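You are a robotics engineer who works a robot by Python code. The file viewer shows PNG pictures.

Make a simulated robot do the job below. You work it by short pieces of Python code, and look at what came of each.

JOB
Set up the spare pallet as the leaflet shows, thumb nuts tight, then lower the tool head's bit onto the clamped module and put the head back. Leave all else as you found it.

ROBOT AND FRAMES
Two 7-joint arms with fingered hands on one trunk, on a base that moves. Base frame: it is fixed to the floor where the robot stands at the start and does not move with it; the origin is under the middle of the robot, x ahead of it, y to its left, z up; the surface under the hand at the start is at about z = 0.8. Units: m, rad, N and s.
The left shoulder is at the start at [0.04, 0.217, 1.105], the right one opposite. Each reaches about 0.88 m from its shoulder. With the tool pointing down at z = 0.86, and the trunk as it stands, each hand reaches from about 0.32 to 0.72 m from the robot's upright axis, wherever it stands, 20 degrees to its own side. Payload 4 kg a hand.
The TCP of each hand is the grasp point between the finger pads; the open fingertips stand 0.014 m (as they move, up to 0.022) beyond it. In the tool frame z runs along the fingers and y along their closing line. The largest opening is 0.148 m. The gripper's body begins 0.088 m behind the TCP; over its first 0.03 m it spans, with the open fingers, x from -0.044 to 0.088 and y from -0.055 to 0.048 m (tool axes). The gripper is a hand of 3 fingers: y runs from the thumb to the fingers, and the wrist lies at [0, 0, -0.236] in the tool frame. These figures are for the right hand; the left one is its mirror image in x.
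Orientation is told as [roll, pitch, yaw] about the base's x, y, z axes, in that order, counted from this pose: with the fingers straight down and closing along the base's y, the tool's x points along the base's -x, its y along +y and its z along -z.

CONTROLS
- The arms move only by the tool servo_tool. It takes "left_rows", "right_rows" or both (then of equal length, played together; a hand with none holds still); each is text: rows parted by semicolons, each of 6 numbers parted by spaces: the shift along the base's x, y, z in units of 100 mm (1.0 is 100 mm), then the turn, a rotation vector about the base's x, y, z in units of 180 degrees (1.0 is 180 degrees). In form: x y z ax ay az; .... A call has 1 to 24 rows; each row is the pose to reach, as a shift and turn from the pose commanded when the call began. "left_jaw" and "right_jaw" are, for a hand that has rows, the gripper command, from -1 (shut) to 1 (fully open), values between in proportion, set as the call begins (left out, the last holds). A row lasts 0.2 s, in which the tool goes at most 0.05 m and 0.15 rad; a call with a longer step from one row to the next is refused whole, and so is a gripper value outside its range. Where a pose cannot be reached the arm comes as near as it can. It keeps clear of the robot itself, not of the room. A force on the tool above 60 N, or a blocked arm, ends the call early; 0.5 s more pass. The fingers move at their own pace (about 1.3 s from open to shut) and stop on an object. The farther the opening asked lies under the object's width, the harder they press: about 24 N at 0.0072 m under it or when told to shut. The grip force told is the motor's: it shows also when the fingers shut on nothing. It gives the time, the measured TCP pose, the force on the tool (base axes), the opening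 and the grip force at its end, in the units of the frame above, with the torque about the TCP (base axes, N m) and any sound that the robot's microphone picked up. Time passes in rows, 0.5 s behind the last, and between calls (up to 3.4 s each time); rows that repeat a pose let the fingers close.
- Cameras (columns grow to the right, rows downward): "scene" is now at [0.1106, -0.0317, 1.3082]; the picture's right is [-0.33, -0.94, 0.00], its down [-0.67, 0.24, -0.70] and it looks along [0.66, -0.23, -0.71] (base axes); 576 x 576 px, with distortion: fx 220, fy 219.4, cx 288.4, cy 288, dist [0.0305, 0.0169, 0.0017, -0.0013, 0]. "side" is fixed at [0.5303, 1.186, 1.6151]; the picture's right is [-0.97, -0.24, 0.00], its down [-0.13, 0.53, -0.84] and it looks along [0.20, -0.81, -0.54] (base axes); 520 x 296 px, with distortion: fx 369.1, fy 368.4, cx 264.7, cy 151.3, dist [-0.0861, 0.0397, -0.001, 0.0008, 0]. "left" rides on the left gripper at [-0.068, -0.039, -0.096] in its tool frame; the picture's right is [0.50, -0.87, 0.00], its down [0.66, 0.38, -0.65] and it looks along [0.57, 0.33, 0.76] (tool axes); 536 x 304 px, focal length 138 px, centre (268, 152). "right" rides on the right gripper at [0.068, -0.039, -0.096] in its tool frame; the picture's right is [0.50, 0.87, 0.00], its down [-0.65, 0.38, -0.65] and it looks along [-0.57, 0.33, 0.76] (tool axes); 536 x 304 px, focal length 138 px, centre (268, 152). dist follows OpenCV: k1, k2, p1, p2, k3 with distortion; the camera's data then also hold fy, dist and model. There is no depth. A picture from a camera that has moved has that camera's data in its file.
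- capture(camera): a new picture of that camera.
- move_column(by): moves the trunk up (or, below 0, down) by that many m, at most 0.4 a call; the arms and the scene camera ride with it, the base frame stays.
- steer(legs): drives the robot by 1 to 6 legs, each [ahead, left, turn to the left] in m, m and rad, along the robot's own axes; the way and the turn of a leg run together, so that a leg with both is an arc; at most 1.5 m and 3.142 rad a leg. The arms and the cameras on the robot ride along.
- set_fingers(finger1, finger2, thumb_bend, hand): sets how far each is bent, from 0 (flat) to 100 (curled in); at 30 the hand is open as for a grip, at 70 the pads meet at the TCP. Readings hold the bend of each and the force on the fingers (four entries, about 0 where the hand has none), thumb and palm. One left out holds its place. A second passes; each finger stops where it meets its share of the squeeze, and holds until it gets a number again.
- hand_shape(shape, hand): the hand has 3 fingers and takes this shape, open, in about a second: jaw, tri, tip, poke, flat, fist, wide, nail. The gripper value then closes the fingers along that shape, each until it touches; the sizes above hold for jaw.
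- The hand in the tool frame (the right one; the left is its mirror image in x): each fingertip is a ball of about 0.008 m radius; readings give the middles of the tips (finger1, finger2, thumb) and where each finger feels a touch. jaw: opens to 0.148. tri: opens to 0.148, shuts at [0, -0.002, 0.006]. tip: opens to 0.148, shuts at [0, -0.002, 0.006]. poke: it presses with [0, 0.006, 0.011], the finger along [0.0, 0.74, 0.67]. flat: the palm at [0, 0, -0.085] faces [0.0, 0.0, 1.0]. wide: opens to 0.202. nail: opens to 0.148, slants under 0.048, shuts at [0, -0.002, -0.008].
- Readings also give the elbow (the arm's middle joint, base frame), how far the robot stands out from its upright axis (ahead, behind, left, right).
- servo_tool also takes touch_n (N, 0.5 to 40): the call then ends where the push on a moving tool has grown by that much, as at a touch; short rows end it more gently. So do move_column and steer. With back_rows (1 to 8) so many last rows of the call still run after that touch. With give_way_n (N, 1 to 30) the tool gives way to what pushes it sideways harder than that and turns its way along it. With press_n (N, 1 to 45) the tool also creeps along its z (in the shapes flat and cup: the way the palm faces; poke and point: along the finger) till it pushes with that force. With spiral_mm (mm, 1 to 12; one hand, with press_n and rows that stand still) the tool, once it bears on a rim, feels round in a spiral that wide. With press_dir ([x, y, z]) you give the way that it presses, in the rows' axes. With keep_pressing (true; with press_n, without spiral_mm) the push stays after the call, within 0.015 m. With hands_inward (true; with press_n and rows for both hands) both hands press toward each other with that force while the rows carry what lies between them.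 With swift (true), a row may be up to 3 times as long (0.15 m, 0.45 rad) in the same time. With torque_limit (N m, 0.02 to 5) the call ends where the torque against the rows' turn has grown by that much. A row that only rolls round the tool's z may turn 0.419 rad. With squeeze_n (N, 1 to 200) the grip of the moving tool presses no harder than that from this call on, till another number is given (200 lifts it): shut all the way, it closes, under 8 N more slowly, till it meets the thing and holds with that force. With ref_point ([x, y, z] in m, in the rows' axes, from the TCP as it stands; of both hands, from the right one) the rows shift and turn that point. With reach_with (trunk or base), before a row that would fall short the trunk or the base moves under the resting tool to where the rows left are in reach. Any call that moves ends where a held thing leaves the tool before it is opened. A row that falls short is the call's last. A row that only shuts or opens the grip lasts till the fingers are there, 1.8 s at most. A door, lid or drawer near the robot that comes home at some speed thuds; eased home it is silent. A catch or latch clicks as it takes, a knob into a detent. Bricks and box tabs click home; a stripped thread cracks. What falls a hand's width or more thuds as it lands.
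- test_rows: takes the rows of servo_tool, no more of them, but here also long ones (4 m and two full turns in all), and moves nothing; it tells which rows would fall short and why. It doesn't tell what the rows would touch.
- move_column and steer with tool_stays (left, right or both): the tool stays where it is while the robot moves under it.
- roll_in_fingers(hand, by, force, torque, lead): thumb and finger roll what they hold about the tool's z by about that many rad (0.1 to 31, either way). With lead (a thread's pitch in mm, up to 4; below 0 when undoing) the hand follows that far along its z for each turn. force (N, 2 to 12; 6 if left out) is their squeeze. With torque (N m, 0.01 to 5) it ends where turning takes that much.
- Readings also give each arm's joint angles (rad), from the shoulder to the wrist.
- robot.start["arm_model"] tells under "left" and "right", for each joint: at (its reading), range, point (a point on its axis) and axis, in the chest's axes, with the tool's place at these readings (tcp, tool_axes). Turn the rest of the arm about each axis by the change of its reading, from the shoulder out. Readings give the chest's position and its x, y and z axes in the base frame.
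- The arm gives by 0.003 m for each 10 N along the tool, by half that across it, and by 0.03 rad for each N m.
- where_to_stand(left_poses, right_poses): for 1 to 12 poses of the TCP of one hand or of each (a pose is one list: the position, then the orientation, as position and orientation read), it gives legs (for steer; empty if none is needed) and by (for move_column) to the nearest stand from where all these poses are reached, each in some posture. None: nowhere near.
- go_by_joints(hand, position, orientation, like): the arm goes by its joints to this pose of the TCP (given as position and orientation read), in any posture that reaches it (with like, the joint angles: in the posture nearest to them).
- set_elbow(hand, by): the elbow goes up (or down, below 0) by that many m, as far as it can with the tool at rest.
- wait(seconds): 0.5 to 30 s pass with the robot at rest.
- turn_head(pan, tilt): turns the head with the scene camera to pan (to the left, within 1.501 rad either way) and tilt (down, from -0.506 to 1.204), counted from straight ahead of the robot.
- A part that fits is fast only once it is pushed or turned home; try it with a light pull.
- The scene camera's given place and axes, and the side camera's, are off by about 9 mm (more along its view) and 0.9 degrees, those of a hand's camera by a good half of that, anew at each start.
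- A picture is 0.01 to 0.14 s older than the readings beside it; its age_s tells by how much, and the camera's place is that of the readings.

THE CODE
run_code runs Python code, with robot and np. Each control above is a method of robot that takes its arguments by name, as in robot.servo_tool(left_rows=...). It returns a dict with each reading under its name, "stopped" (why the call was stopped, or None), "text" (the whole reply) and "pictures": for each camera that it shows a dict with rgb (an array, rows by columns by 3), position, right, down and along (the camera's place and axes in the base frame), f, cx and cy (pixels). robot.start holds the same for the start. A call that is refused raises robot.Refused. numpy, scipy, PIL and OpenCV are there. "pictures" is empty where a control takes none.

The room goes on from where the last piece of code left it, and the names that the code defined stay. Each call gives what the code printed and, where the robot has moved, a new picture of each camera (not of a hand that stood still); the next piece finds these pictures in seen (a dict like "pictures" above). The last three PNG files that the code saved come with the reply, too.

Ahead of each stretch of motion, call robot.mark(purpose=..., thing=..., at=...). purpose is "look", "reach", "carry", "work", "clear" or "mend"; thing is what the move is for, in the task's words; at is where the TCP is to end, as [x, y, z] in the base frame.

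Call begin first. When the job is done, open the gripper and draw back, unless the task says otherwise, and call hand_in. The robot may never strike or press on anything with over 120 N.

Request:
begin()

```text
The code runs in /workdir/runs/start0.
clock: 0.0
left_position: [0.5052, 0.0725, 1.0068]
left_orientation: [0.001, 0.002, 0.001]
left_force: [0.5, 0.3, 0.0]
left_moment: [-0.03, -0.02, 0.06]
left_gripper_width: 0.1479
left_grip_force: 0.1
left_shape: jaw
left_bend: [30.0, 30.0, 30.0]
left_finger forces: [0.0, 0.0, 0.0, 0.1, 0.1, 0.0]
left_fingertips: [[-0.071, 0.0406, 0.0064], [0.0711, 0.0404, 0.0057], [-0.0001, -0.0822, 0.006]]
left_joint angles: [1.925, 0.368, -1.662, 1.566, -1.888, 1.969, -1.028]
left_elbow: [0.3732, 0.3155, 1.2251]
right_position: [0.3713, -0.3662, 0.9548]
right_orientation: [0.0, 0.002, 0.002]
right_force: [-0.1, -0.1, 0.3]
right_moment: [-0.01, 0.02, -0.03]
right_gripper_width: 0.1478
right_grip_force: 0.1
right_shape: jaw
right_bend: [30.0, 30.0, 30.0]
right_finger forces: [0.0, 0.0, 0.0, 0.1, 0.1, 0.1]
right_fingertips: [[0.0713, 0.0411, 0.0068], [-0.0703, 0.041, 0.006], [0.0001, -0.0823, 0.0058]]
right_joint angles: [1.487, 1.251, -1.147, 2.138, -2.307, 2.389, 1.576]
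right_elbow: [0.1818, -0.5559, 1.1053]
trunk travel left (down, up): [-0.275, 0.231]
robot x, y, heading: [0.0015, 0.0021, -0.001]
stands out: [0.6, 0.276, 0.385, 0.629]
chest position: [0.0037, -0.0008, 1.1029]
chest axes: [[1.0, 0.0, -0.0042], [0.0, 1.0, 0.0014], [0.0042, -0.0014, 1.0]]
head pan, tilt: [-0.337, 0.787]
at 0 s; pictures: scene, right, left, side
```

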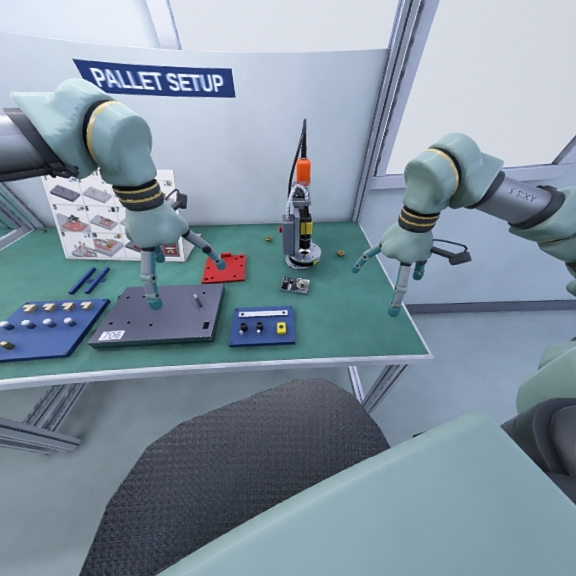

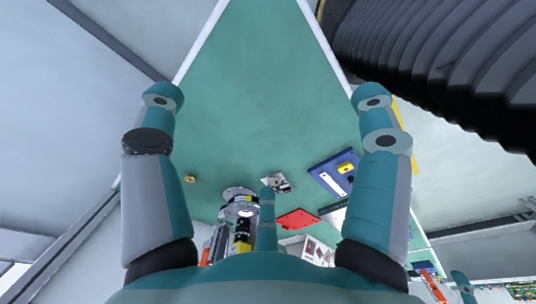

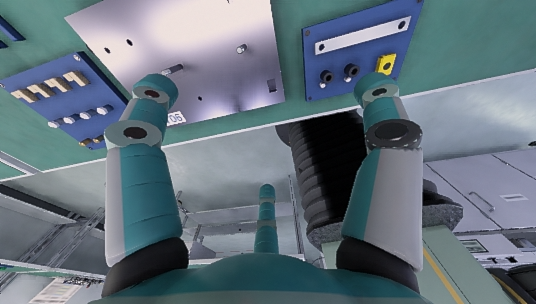

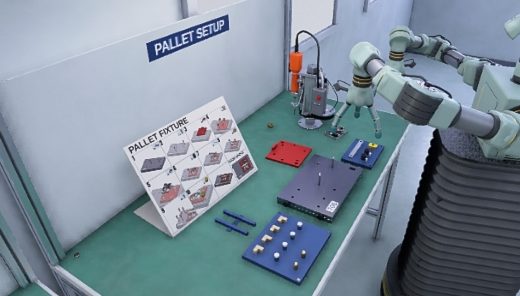

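```python
from PIL import Image
import cv2, os
print(os.getcwd())
print(robot.start.keys())
P=robot.start['pictures']
for k,v in P.items():
    print(k,{a:(b if a!='rgb' else b.shape) for a,b in v.items()})
def crop(pic,x0,y0,x1,y1,s,name):
    im=pic['rgb'] if isinstance(pic,dict) else pic
    c=cv2.resize(im[y0:y1,x0:x1],None,fx=s,fy=s,interpolation=cv2.INTER_CUBIC)
    Image.fromarray(c).save(name); return c
crop(P['side'],110,85,270,245,7,'a.png')
crop(P['scene'],0,150,360,380,4,'b.png')
print(robot.start['arm_model'])
```

```text
/workdir/runs/start0
dict_keys(['stopped', 'text', 'clock', 'left_position', 'left_orientation', 'left_force', 'left_moment', 'left_gripper_width', 'left_grip_force', 'left_shape', 'left_bend', 'left_finger forces', 'left_fingertips', 'left_joint angles', 'left_elbow', 'right_position', 'right_orientation', 'right_force', 'right_moment', 'right_gripper_width', 'right_grip_force', 'right_shape', 'right_bend', 'right_finger forces', 'right_fingertips', 'right_joint angles', 'right_elbow', 'trunk travel left (down, up)', 'robot x, y, heading', 'stands out', 'chest position', 'chest axes', 'head pan, tilt', 'pictures', 'arm_model'])
scene {'position': array([ 0.1106, -0.0317,  1.3082]), 'right': array([-3.312e-01, -9.436e-01,  1.000e-04]), 'down': array([-0.6714,  0.2357, -0.7026]), 'along': array([ 0.6629, -0.2328, -0.7116]), 'f': 220.0, 'cx': 288.4, 'cy': 288.0, 'fy': 219.4, 'dist': array([ 0.0305,  0.0169,  0.0017, -0.0013,  0.    ]), 'model': 'radial', 'age_s': 0.037, 'rgb': (576, 576, 3)}
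right {'position': array([ 0.3035, -0.4063,  1.05  ]), 'right': array([-0.5009,  0.8654,  0.0013]), 'down': array([0.6556, 0.3785, 0.6534]), 'along': array([ 0.5651,  0.3282, -0.757 ]), 'f': 138.3, 'cx': 268.0, 'cy': 152.0, 'age_s': 0.042, 'rgb': (304, 536, 3)}
left {'position': array([0.5743, 0.0335, 1.1017]), 'right': array([-0.4991, -0.8665, -0.0013]), 'down': array([-0.6554,  0.3766,  0.6547]), 'along': array([-0.5668,  0.3277, -0.7558]), 'f': 138.3, 'cx': 268.0, 'cy': 152.0, 'age_s': 0.03, 'rgb': (304, 536, 3)}
side {'position': array([0.5303, 1.186 , 1.6151]), 'right': array([-0.9698, -0.2439,  0.    ]), 'down': array([-0.1324,  0.5262, -0.84  ]), 'along': array([ 0.2049, -0.8146, -0.5426]), 'f': 369.1, 'cx': 264.7, 'cy': 151.3, 'fy': 368.4, 'dist': array([-0.0861,  0.0397, -0.001 ,  0.0008,  0.    ]), 'model': 'radial', 'age_s': 0.039, 'rgb': (296, 520, 3)}
{'left': {'at': [1.9258, 0.36879, -1.66155, 1.56469, -1.8888, 1.96856, -1.02748], 'range': [[-1.15192, 2.96706], [-0.40143, 2.56563], [-2.56563, 2.56563], [0.03491, 2.51327], [-2.86234, 2.86234], [-2.86234, 2.86234], [-3.00197, 3.00197]], 'point': [[0.0354, 0.148, 0.0008], [0.0354, 0.2181, 0.0007], [0.1311, 0.2577, 0.0365], [0.3654, 0.322, 0.1215], [0.4248, 0.2507, 0.1353], [0.4953, 0.0756, 0.1437], [0.4957, 0.0755, 0.0887]], 'axis': [[0.0, -1.0, 0.0014], [-0.3514, 0.0013, 0.9362], [-0.8733, -0.361, -0.3273], [0.3193, 0.0833, -0.944], [-0.3733, 0.9266, -0.0445], [0.4433, 0.7425, 0.5023], [-0.0074, 0.0016, 1.0]], 'slides': [False, False, False, False, False, False, False], 'tcp': [0.497, 0.0753, -0.092], 'tool_axes': [[-1.0, -0.001, -0.0074], [-0.001, 1.0, -0.0016], [0.0074, -0.0016, -1.0]]}, 'right': {'at': [1.4865, 1.25053, -1.14668, 2.13873, -2.30767, 2.38848, 1.57621], 'range': [[-1.15192, 2.96706], [-0.40143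, 2.56563], [-2.56563, 2.56563], [0.03491, 2.51327], [-2.86234, 2.86234], [-2.86234, 2.86234], [-3.00197, 3.00197]], 'point': [[0.0354, -0.1449, 0.0012], [0.0354, -0.215, 0.0013], [0.0698, -0.319, -0.0013], [0.1769, -0.5531, 0.0028], [0.2514, -0.5055, 0.0344], [0.3621, -0.3633, 0.091], [0.3625, -0.3634, 0.036]], 'axis': [[0.0, -1.0, 0.0014], [-0.08, -0.0014, -0.9968], [0.3138, -0.9492, -0.0239], [-0.3164, -0.1282, 0.9399], [0.5859, 0.7528, 0.3], [-0.0012, 0.8652, -0.5015], [0.0072, -0.0015, -1.0]], 'slides': [False, False, False, False, False, False, False], 'tcp': [0.3638, -0.3637, -0.1446], 'tool_axes': [[-1.0, -0.0002, -0.0072], [-0.0001, 1.0, -0.0015], [0.0072, -0.0015, -1.0]]}}
at 0 s; pictures: a.png, b.png
```

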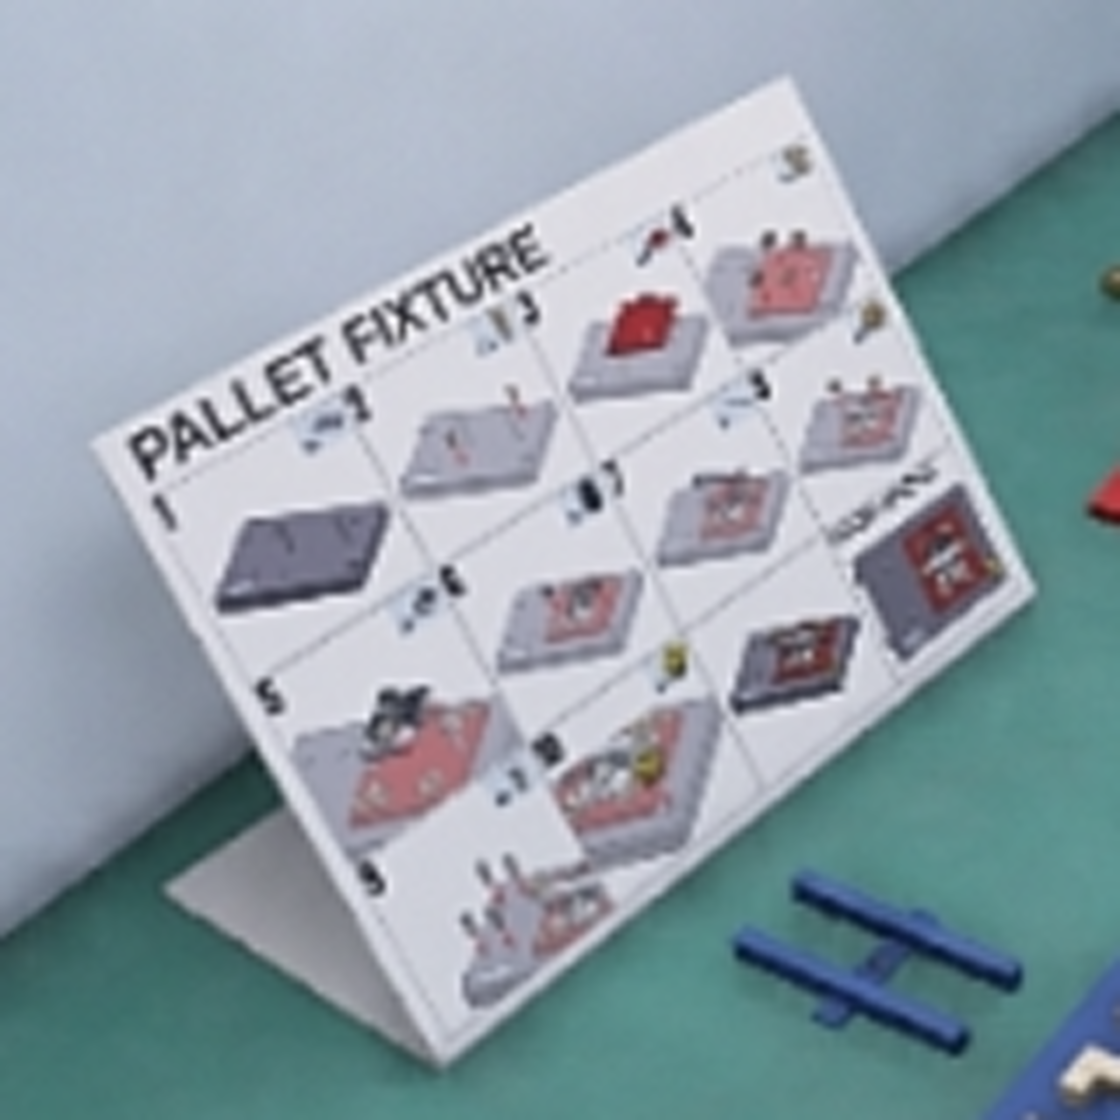

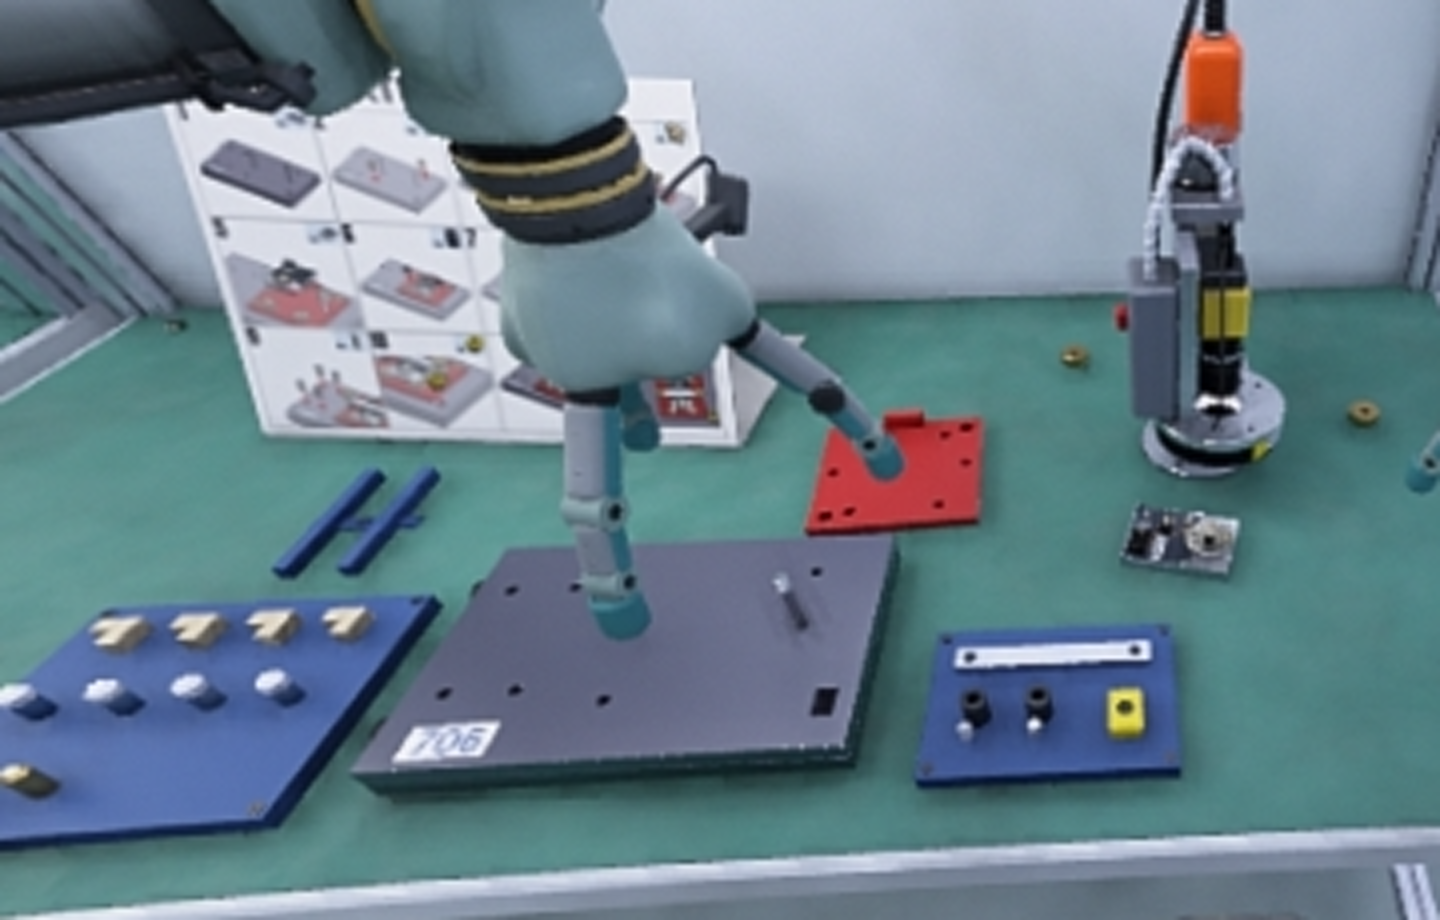

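```python
import numpy as np
from scipy.spatial.transform import Rotation as Rot
def Kd(p):
    K=np.array([[p['f'],0,p['cx']],[0,p.get('fy',p['f']),p['cy']],[0,0,1.]])
    return K, np.array(p.get('dist',np.zeros(5)),float)
def Rc(p):
    R=np.array([p['right'],p['down'],p['along']],float)
    u,s,vt=np.linalg.svd(R); return u@vt
def proj(p,X):
    X=np.atleast_2d(np.array(X,float)); K,d=Kd(p)
    Xc=(X-p['position'])@Rc(p).T
    x=Xc[:,0]/Xc[:,2]; y=Xc[:,1]/Xc[:,2]; r2=x*x+y*y
    k=1+d[0]*r2+d[1]*r2*r2+d[4]*r2**3
    xd=x*k+2*d[2]*x*y+d[3]*(r2+2*x*x); yd=y*k+d[2]*(r2+2*y*y)+2*d[3]*x*y
    return np.stack([K[0,0]*xd+K[0,2],K[1,1]*yd+K[1,2]],1)
def ray(p,uv):
    K,d=Kd(p); uv=np.atleast_2d(np.array(uv,float))
    n=cv2.undistortPointsIter(uv.reshape(-1,1,2),K,d,None,None,(3,100,1e-9)).reshape(-1,2) if np.any(d) else (uv-[K[0,2],K[1,2]])/[K[0,0],K[1,1]]
    v=np.c_[n,np.ones(len(n))]@Rc(p); return v/np.linalg.norm(v,axis=1)[:,None]
def onz(p,uv,z):
    v=ray(p,uv); t=(z-p['position'][2])/v[:,2]; return p['position']+v*t[:,None]
def tri(obs):
    A=np.zeros((3,3)); b=np.zeros(3)
    for p,uv in obs:
        v=ray(p,uv)[0]; M=np.eye(3)-np.outer(v,v); A+=M; b+=M@p['position']
    X=np.linalg.solve(A,b)
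    return X,[np.round(proj(p,X)[0]-uv,1) for p,uv in obs]
def cap(cam,n=6):
    ims=[]
    for i in range(n):
        r=robot.capture(camera=cam); p=r['pictures'][cam]; ims.append(p['rgb'].astype(np.float32))
    p=dict(p); p['rgb']=np.clip(np.mean(ims,0)+.5,0,255).astype(np.uint8); p['std']=np.std(ims,0).mean(); return p
S0={c:cap(c,10) for c in ['scene','side','left','right']}
print({c:S0[c]['std'] for c in S0})
crop(S0['side'],225,130,400,296,7,'a.png')
crop(S0['side'],250,20,400,170,7,'b.png')
crop(S0['left'],0,0,536,180,3,'c.png')
```

```text
{'scene': np.float32(0.70603293), 'side': np.float32(0.70650417), 'left': np.float32(3.5928123), 'right': np.float32(4.7526484)}
at 0 s; pictures: a.png, b.png, c.png
```

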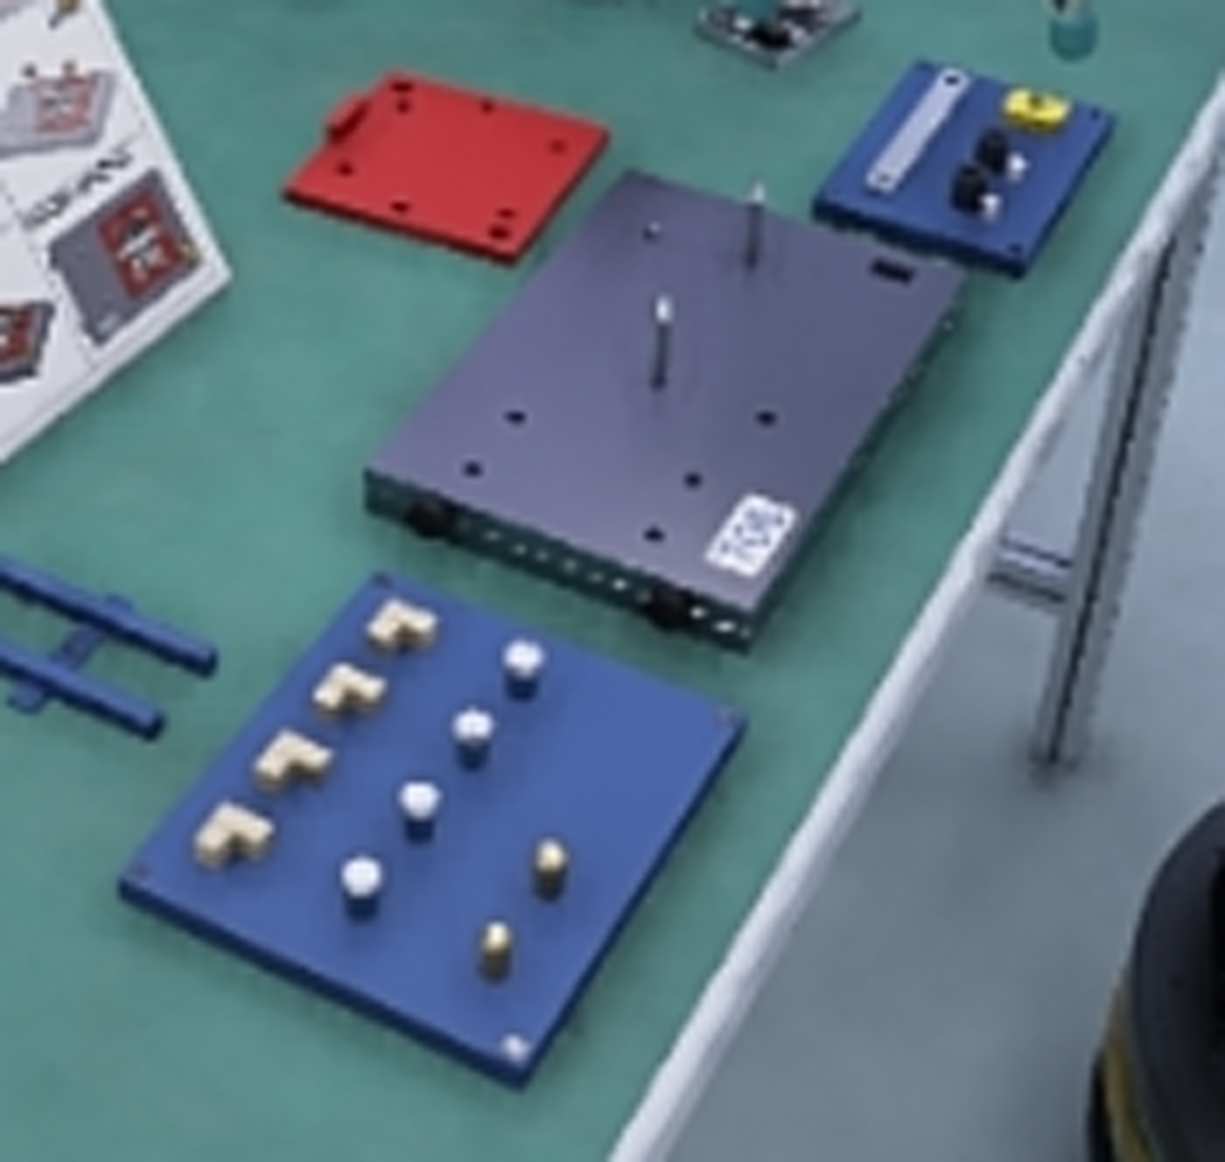

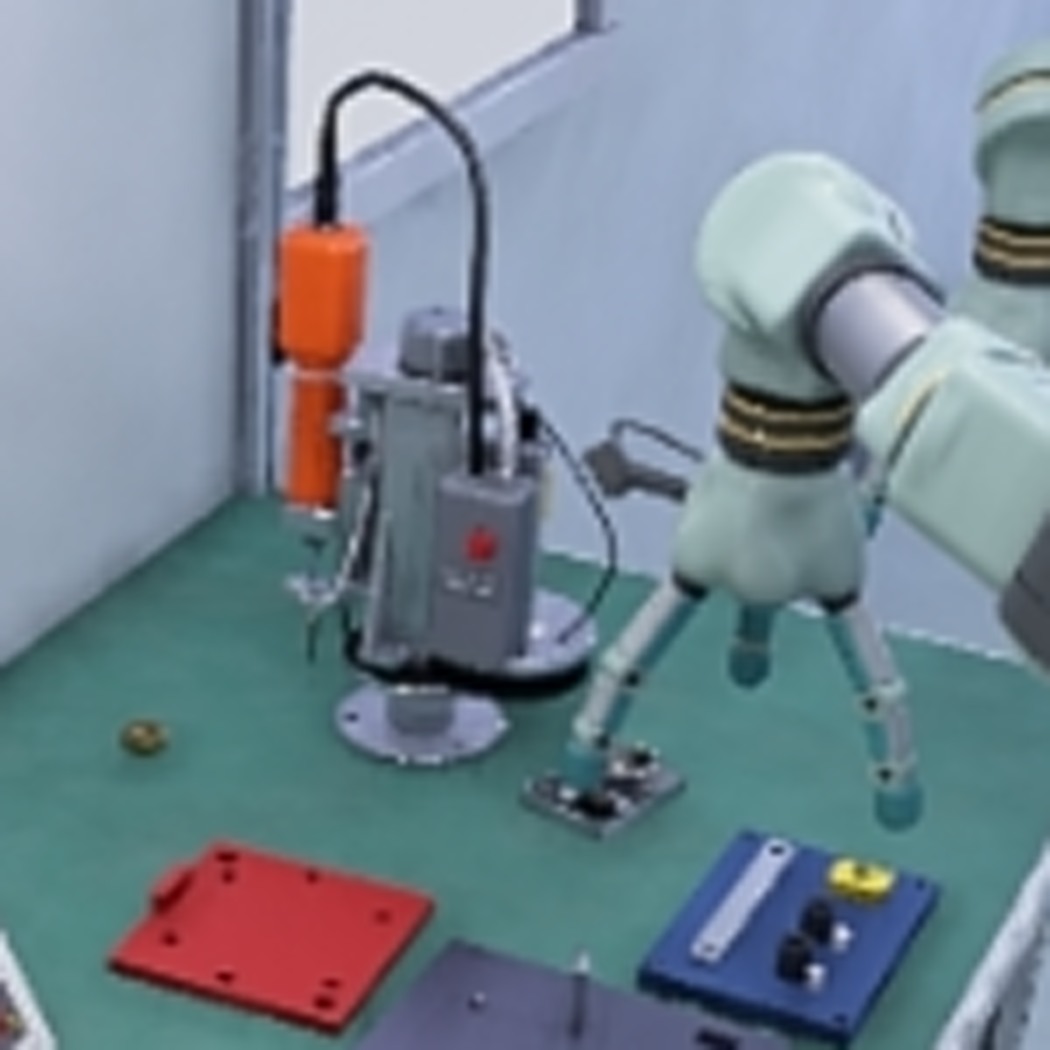

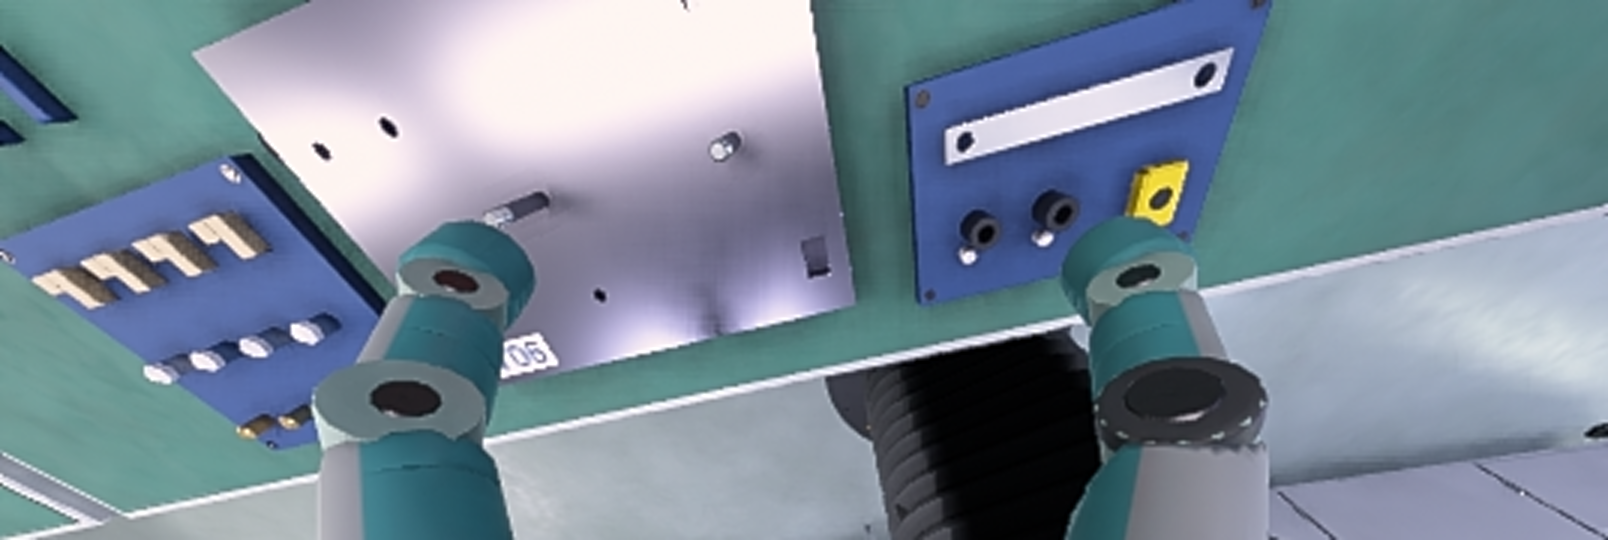

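```python
from PIL import ImageDraw
def ortho(p,x0,x1,y0,y1,z,res,name=None,grid=0.05):
    # picture: up = +x, left = +y
    xs=np.arange(x1,x0,-res); ys=np.arange(y1,y0,-res)
    XX,YY=np.meshgrid(xs,ys,indexing='ij')
    X=np.c_[XX.ravel(),YY.ravel(),np.full(XX.size,z)]
    uv=proj(p,X).astype(np.float32)
    front=((X-p['position'])@Rc(p)[2])>0.01
    uv[~front]=-10
    im=cv2.remap(p['rgb'],uv[:,0].reshape(XX.shape),uv[:,1].reshape(XX.shape),cv2.INTER_CUBIC)
    I=Image.fromarray(im)
    if grid:
        d=ImageDraw.Draw(I,'RGBA')
        for x in np.arange(np.ceil(x0/grid)*grid,x1,grid):
            r=(x1-x)/res; d.line([(0,r),(I.width,r)],fill=(255,255,0,70)); d.text((2,r),'%.3f'%x,fill=(255,255,0,255))
        for y in np.arange(np.ceil(y0/grid)*grid,y1,grid):
            c=(y1-y)/res; d.line([(c,0),(c,I.height)],fill=(255,255,0,70)); d.text((c+2,2),'%.3f'%y,fill=(255,255,0,255))
    if name: I.save(name)
    return np.array(I)
ortho(S0['scene'],0.25,1.0,-0.5,0.7,0.8,0.0008,'a.png')
ortho(S0['side'],0.25,1.0,-0.5,0.7,0.8,0.0008,'b.png')
ortho(S0['left'],0.25,1.0,-0.5,0.7,0.8,0.0008,'c.png');
```

```text
at 0 s; pictures: a.png, b.png, c.png
```

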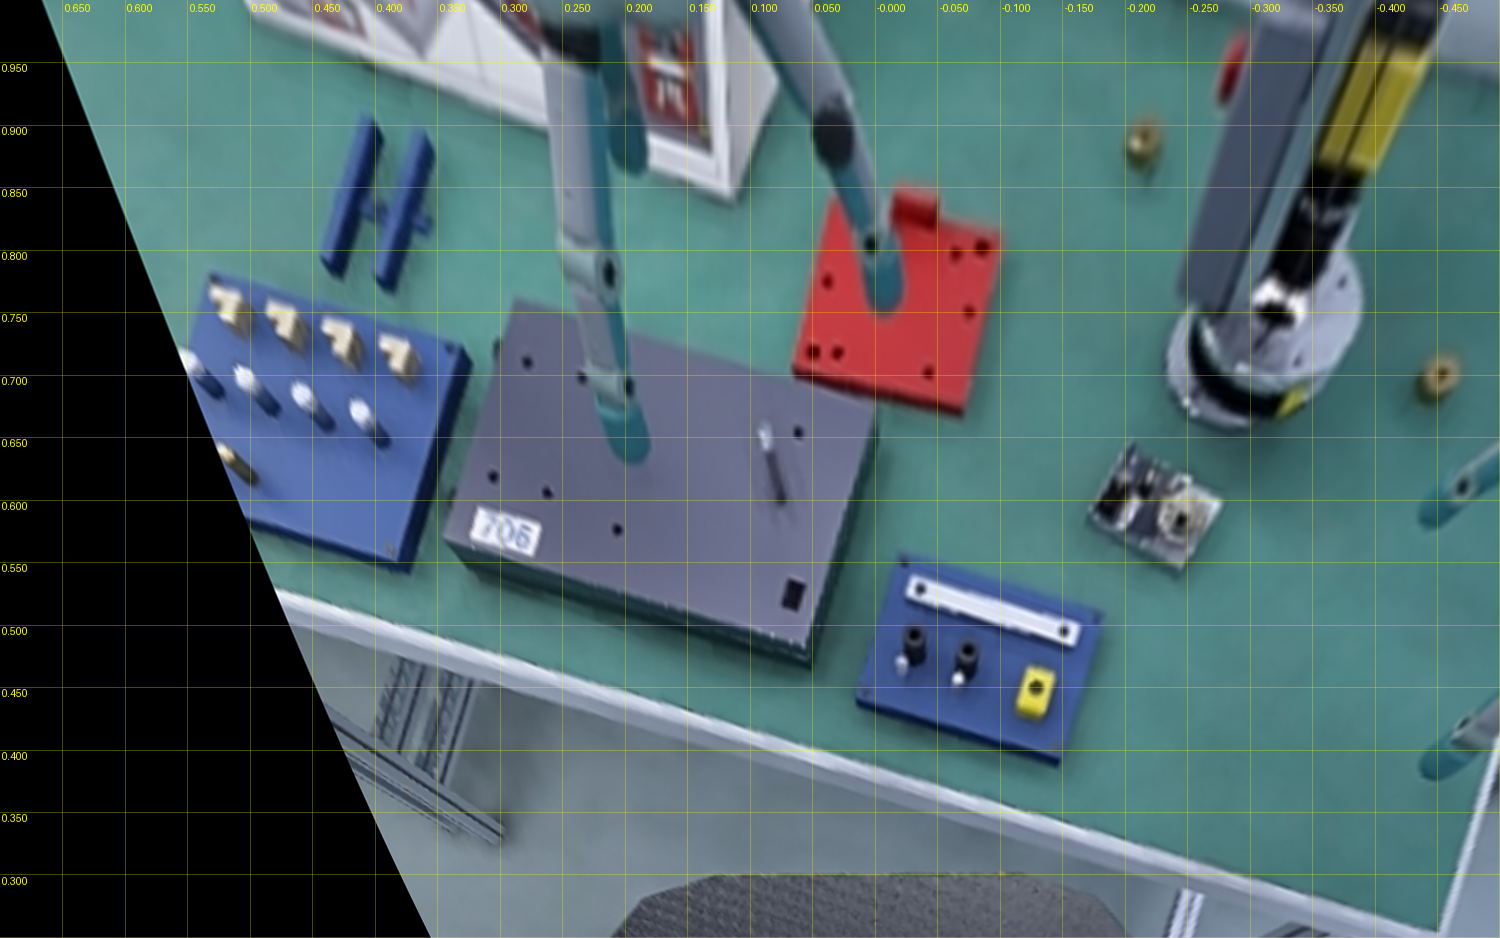

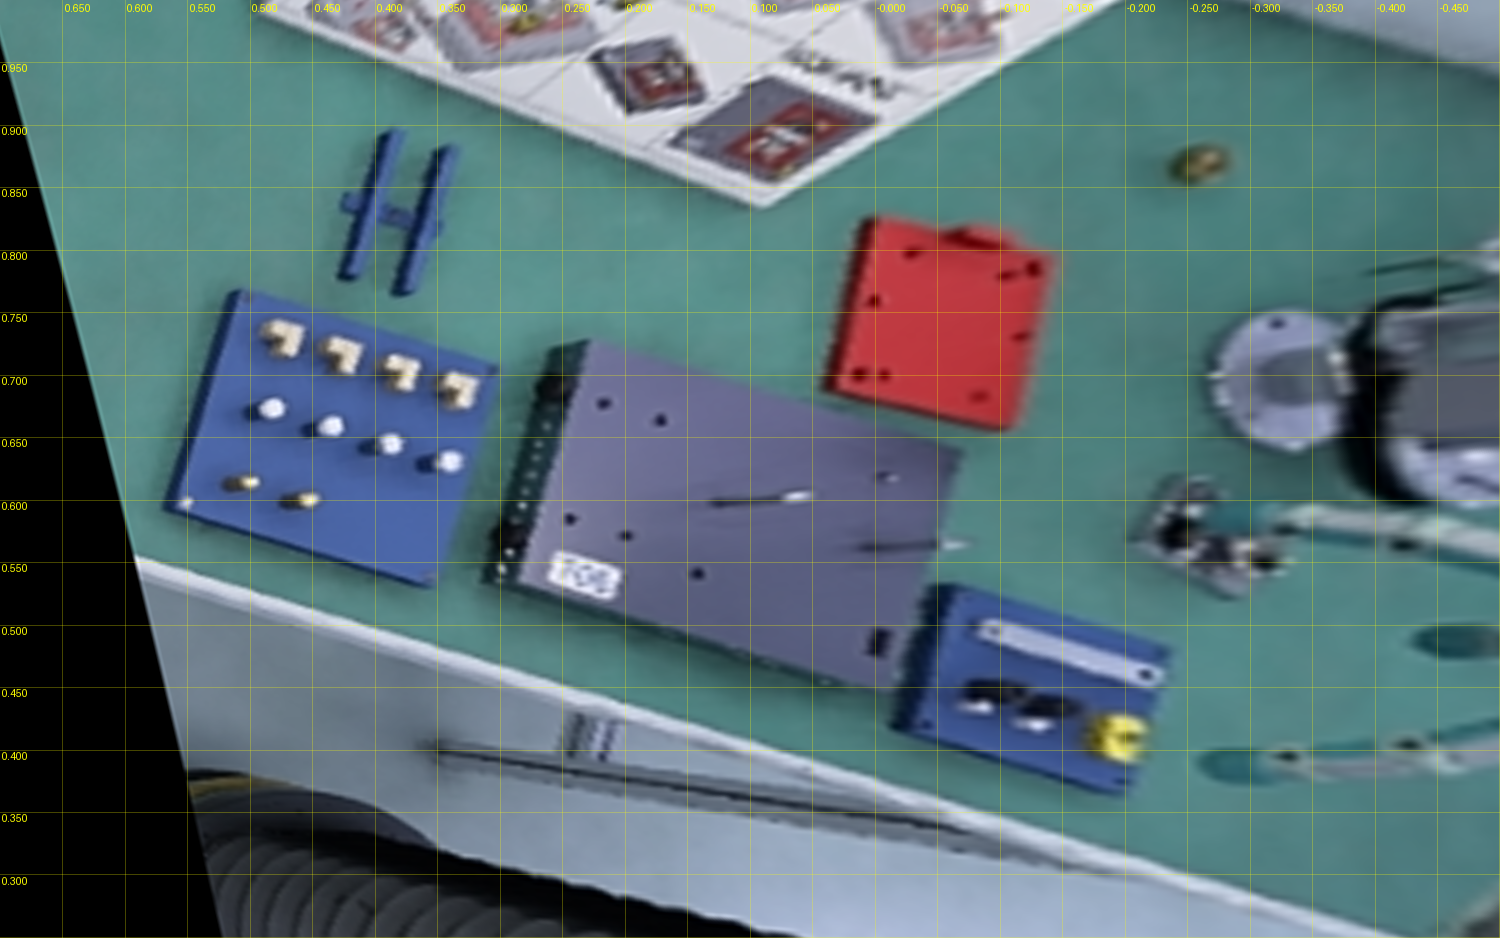

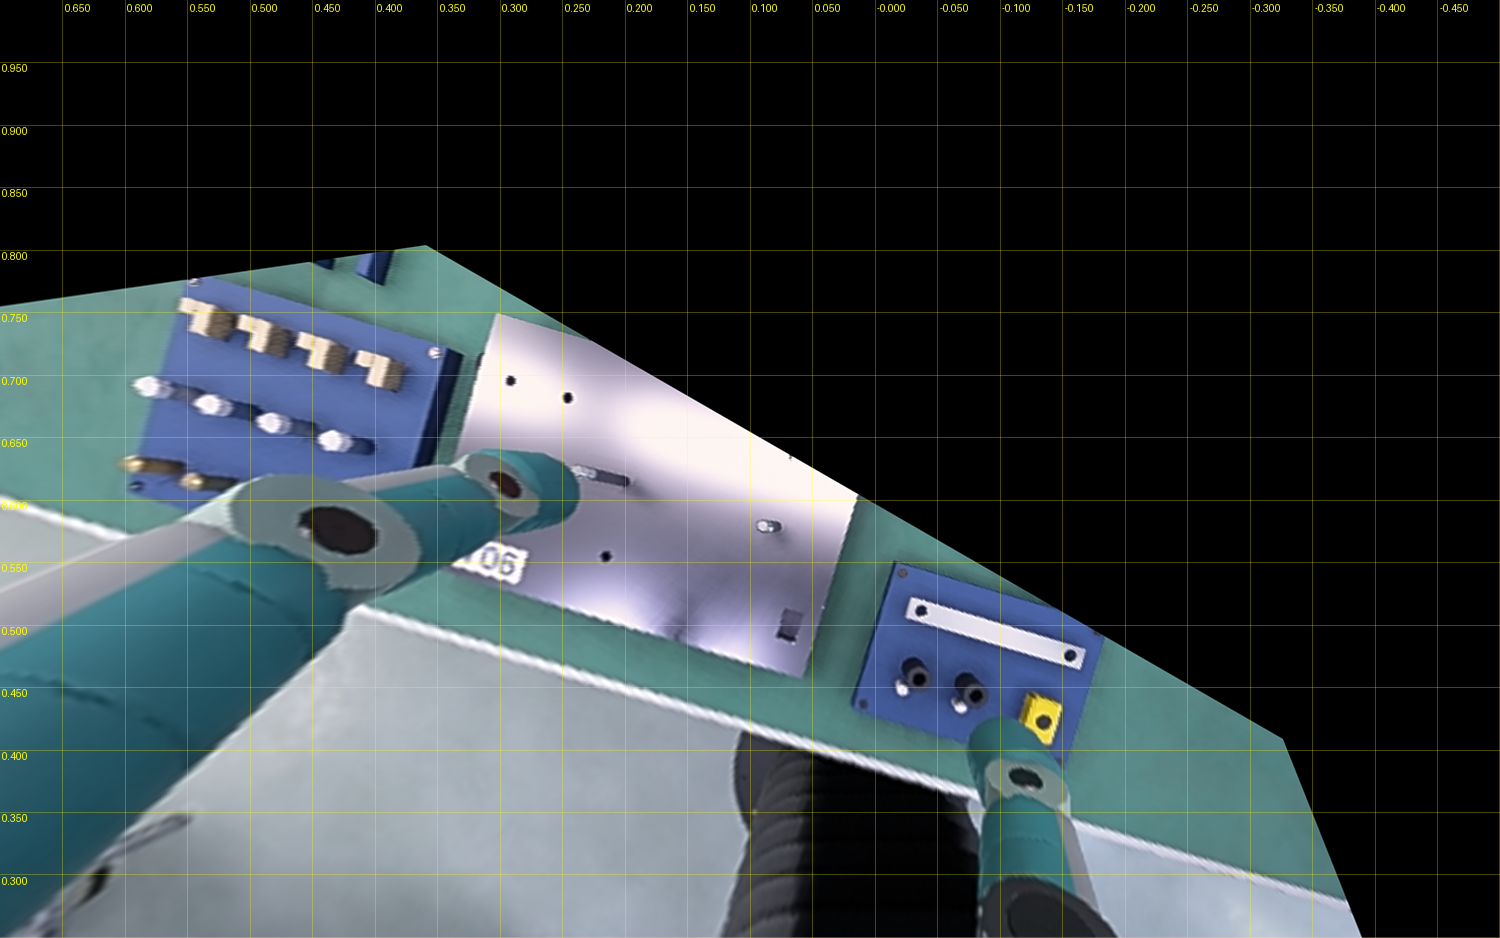

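```python
def homo(p,quad,W,H,name):
    Hm=cv2.getPerspectiveTransform(np.float32(quad),np.float32([[0,0],[W,0],[W,H],[0,H]]))
    im=cv2.warpPerspective(p['rgb'],Hm,(W,H),flags=cv2.INTER_LANCZOS4); Image.fromarray(im).save(name); return im
q=np.array([[90,442],[789,74],[1038,596],[441,1068]])/7+[110,85]-0.43
homo(S0['side'],q,1500,1060,'a.png')
sc=S0['scene']; sd=S0['side']; lf=S0['left']; rt=S0['right']
def c2(x,y,x0,y0,s): return np.array([x0+(x+.5)/s-.5,y0+(y+.5)/s-.5])
print('leaf BL',tri([(sd,q[3]),(sc,c2(265,434,0,150,4))]))
print('leaf BR',tri([(sd,q[2]),(sc,c2(740,446,0,150,4))]))
print('leaf TR',tri([(sd,q[1]),(sc,c2(692,82,0,150,4))]))
print('nut1',tri([(sd,c2(143,737,250,20,7)),(sc,c2(1074,355,0,150,4))]))
print('pallet FL',tri([(sd,c2(752,615,225,130,7)),(sc,c2(352,773,0,150,4))]))
print('pallet BL',tri([(sd,c2(364,472,225,130,7)),(sc,c2(507,549,0,150,4)),(lf,c2(193,52,0,0,3))]))
print('hole',tri([(sd,c2(766,417,225,130,7)),(sc,c2(603,700,0,150,4)),(lf,c2(600,295,0,0,3))]))
print('head top',tri([(sd,c2(325,225,250,20,7)),(sc,c2(1214,35,0,150,4))]))
crop(sc,250,105,370,305,6,'b.png')
crop(rt,170,140,370,280,7,'c.png');
```

```text
leaf BL (array([0.98788734, 0.49726565, 0.80266472]), [array([0.2, 0.4]), array([ 0.1, -0.4])])
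leaf BR (array([0.82643917, 0.11041359, 0.8114927 ]), [array([0.2, 0.3]), array([ 0.1, -0.4])])
leaf TR (array([0.96723077, 0.05864026, 1.06896931]), [array([0.4, 2. ]), array([-0. , -2.5])])
nut1 (array([ 0.85541426, -0.20830364,  0.82538798]), [array([0.3, 0.8]), array([ 0.2, -1. ])])
pallet FL (array([0.53635402, 0.32097956, 0.83171449]), [array([-0.7, -0.7]), array([-0.6,  1.3])])
pallet BL (array([0.72385582, 0.26939538, 0.8326239 ]), [array([-1. , -0.3]), array([-0.5, -0.9]), array([7.3, 4.1])])
hole (array([0.54794973, 0.19122797, 0.83584069]), [array([-2.2,  0.4]), array([-0.6, -1.2]), array([4.7, 3.7])])
head top (array([ 0.77127459, -0.31072054,  1.1251563 ]), [array([0.1, 2.2]), array([ 0.8, -3.7])])
at 0 s; pictures: a.png, b.png, c.png
```

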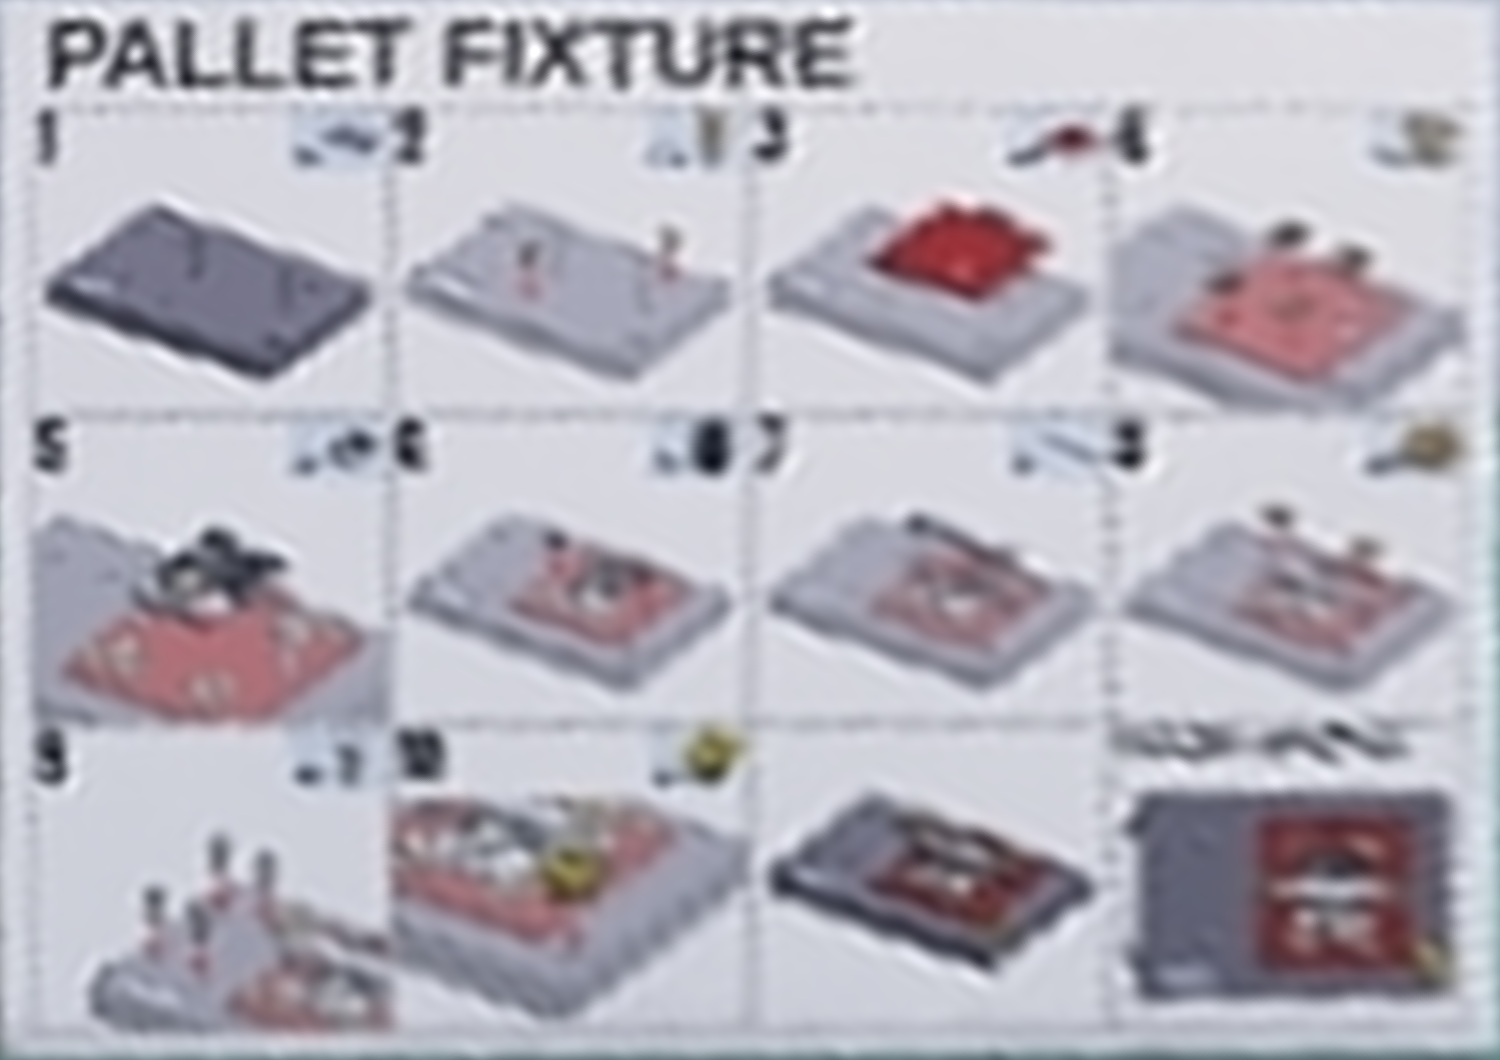

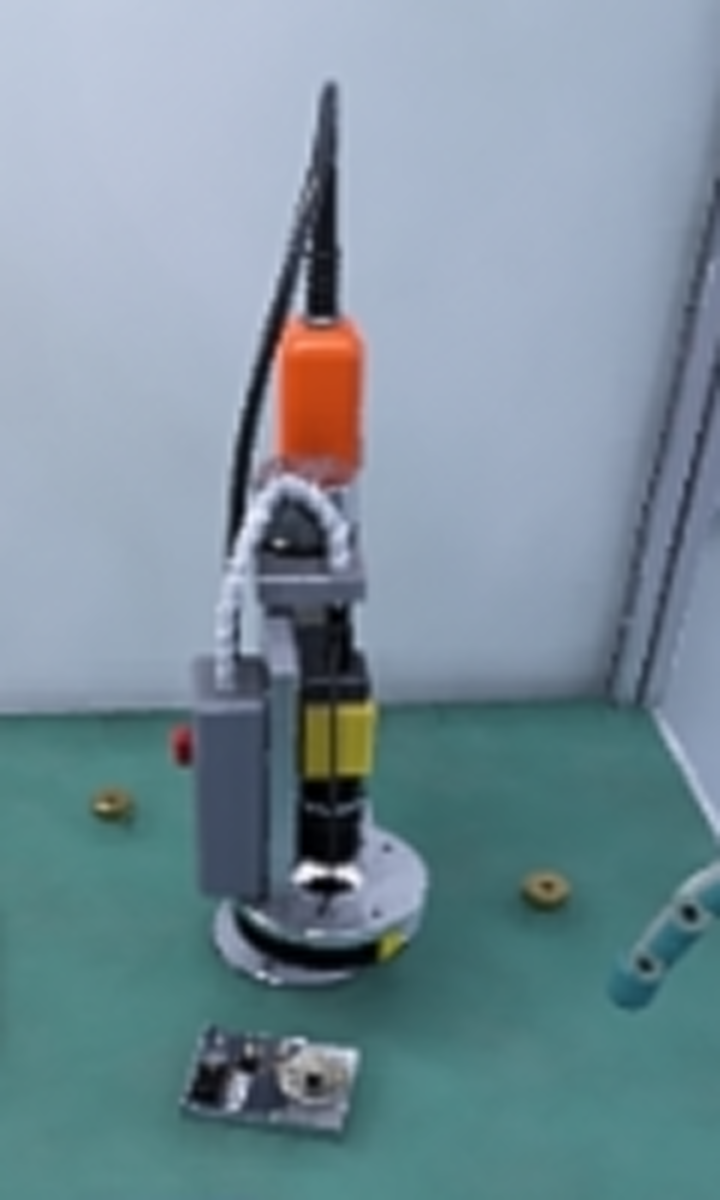

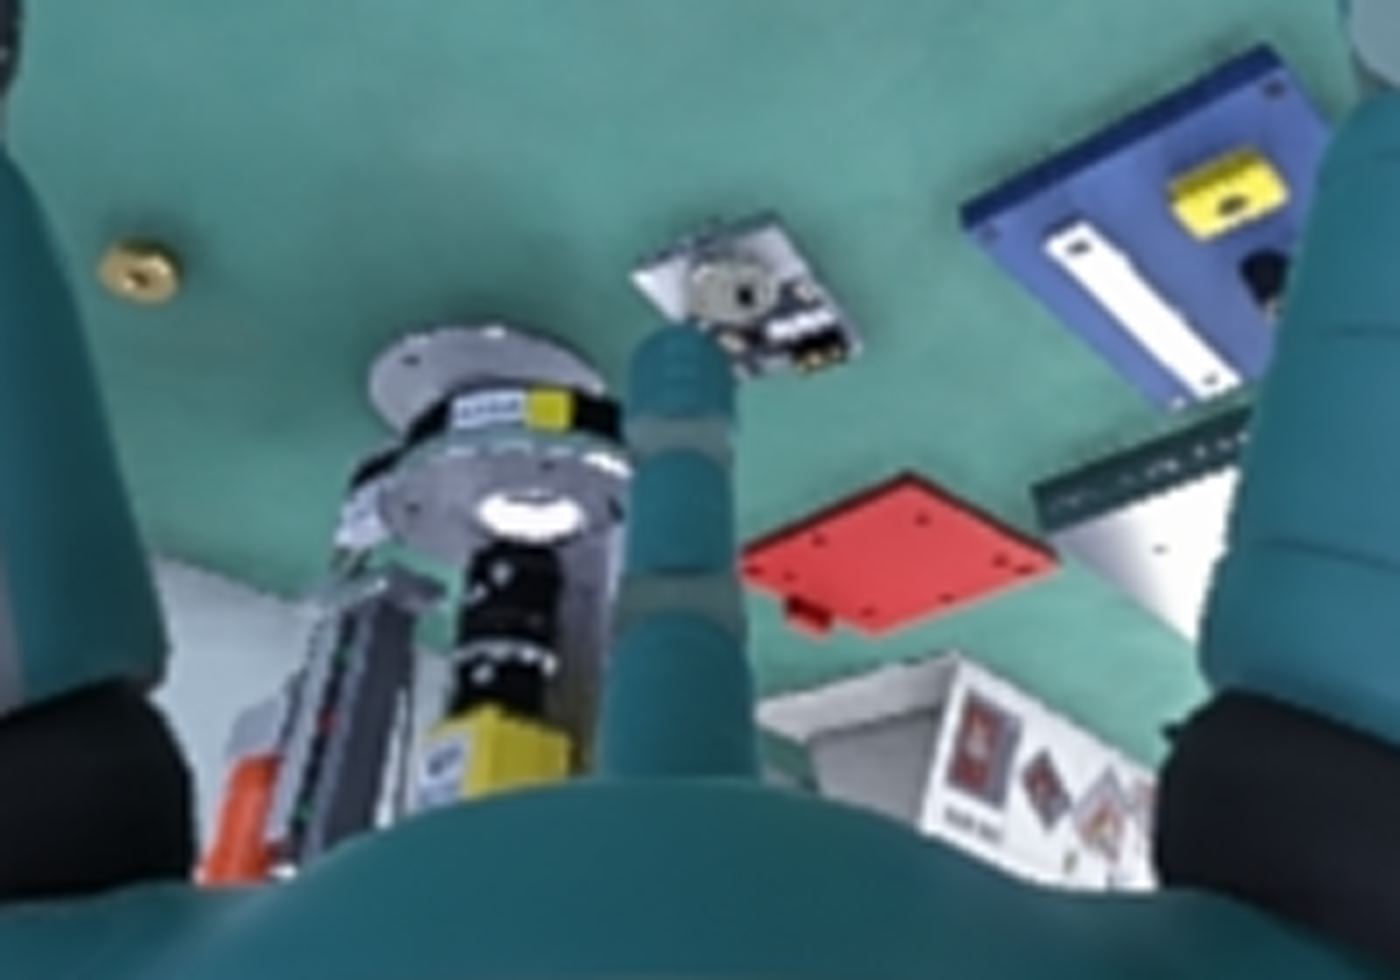

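```python
crop(sd,330,60,520,296,5,'a.png')
crop(sc,0,330,576,576,2.5,'b.png')
th=np.radians(-16.5); U=np.array([np.cos(th),np.sin(th),0]); V=np.array([-np.sin(th),np.cos(th),0]); Z=np.array([0,0,1.])
def ab(X): X=np.array(X); return np.round(np.stack([X@U,X@V,X@Z],-1),4)
def W(a,b,z): return a*U+b*V+z*Z
for nm,pos in [('nut1',[0.87,-0.215,0.82]),('nut2',[0.69,-0.44,0.82]),('red',[0.75,-0.02,0.82])]:
    for yaw in [0,-0.3,0.8]:
        try:
            r=robot.where_to_stand(right_poses=[pos+[0,0,yaw]]); print(nm,yaw,r['text'])
        except Exception as e: print(e)
print(onz(sc,[[300,378],[345,385],[200,405],[150,440],[385,440]],0.9))
```

```text
nut1 0 legs: [[0.15, -0.075, 0.0], [0.0, 0.0, 1.047]]
by: -0.1
nut1 -0.3 legs: [[0.15, -0.075, 0.0], [0.0, 0.0, 1.047]]
by: -0.1
nut1 0.8 legs: [[0.15, -0.075, 0.0], [0.0, 0.0, 1.047]]
by: -0.1
nut2 0 legs: [[0.075, -0.075, 0.0], [0.0, 0.0, 0.524]]
by: -0.1
nut2 -0.3 legs: [[0.075, -0.075, 0.0], [0.0, 0.0, 0.524]]
by: -0.1
nut2 0.8 legs: [[0.075, -0.075, 0.0], [0.0, 0.0, 0.524]]
by: -0.1
red 0 legs: [[0.15, 0.075, 0.0], [0.0, 0.0, 0.262]]
by: -0.1
red -0.3 legs: [[0.15, 0.075, 0.0], [0.0, 0.0, 0.262]]
by: -0.1
red 0.8 legs: [[0.15, 0.075, 0.0], [0.0, 0.0, 0.262]]
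by: -0.1
[[ 0.26286729 -0.10799212  0.9       ]
 [ 0.2246664  -0.1801009   0.9       ]
 [ 0.27800885  0.06741354  0.9       ]
 [ 0.25478184  0.13935513  0.9       ]
 [ 0.13439443 -0.19646072  0.9       ]]
at 0 s; pictures: scene, side, a.png, b.png
```

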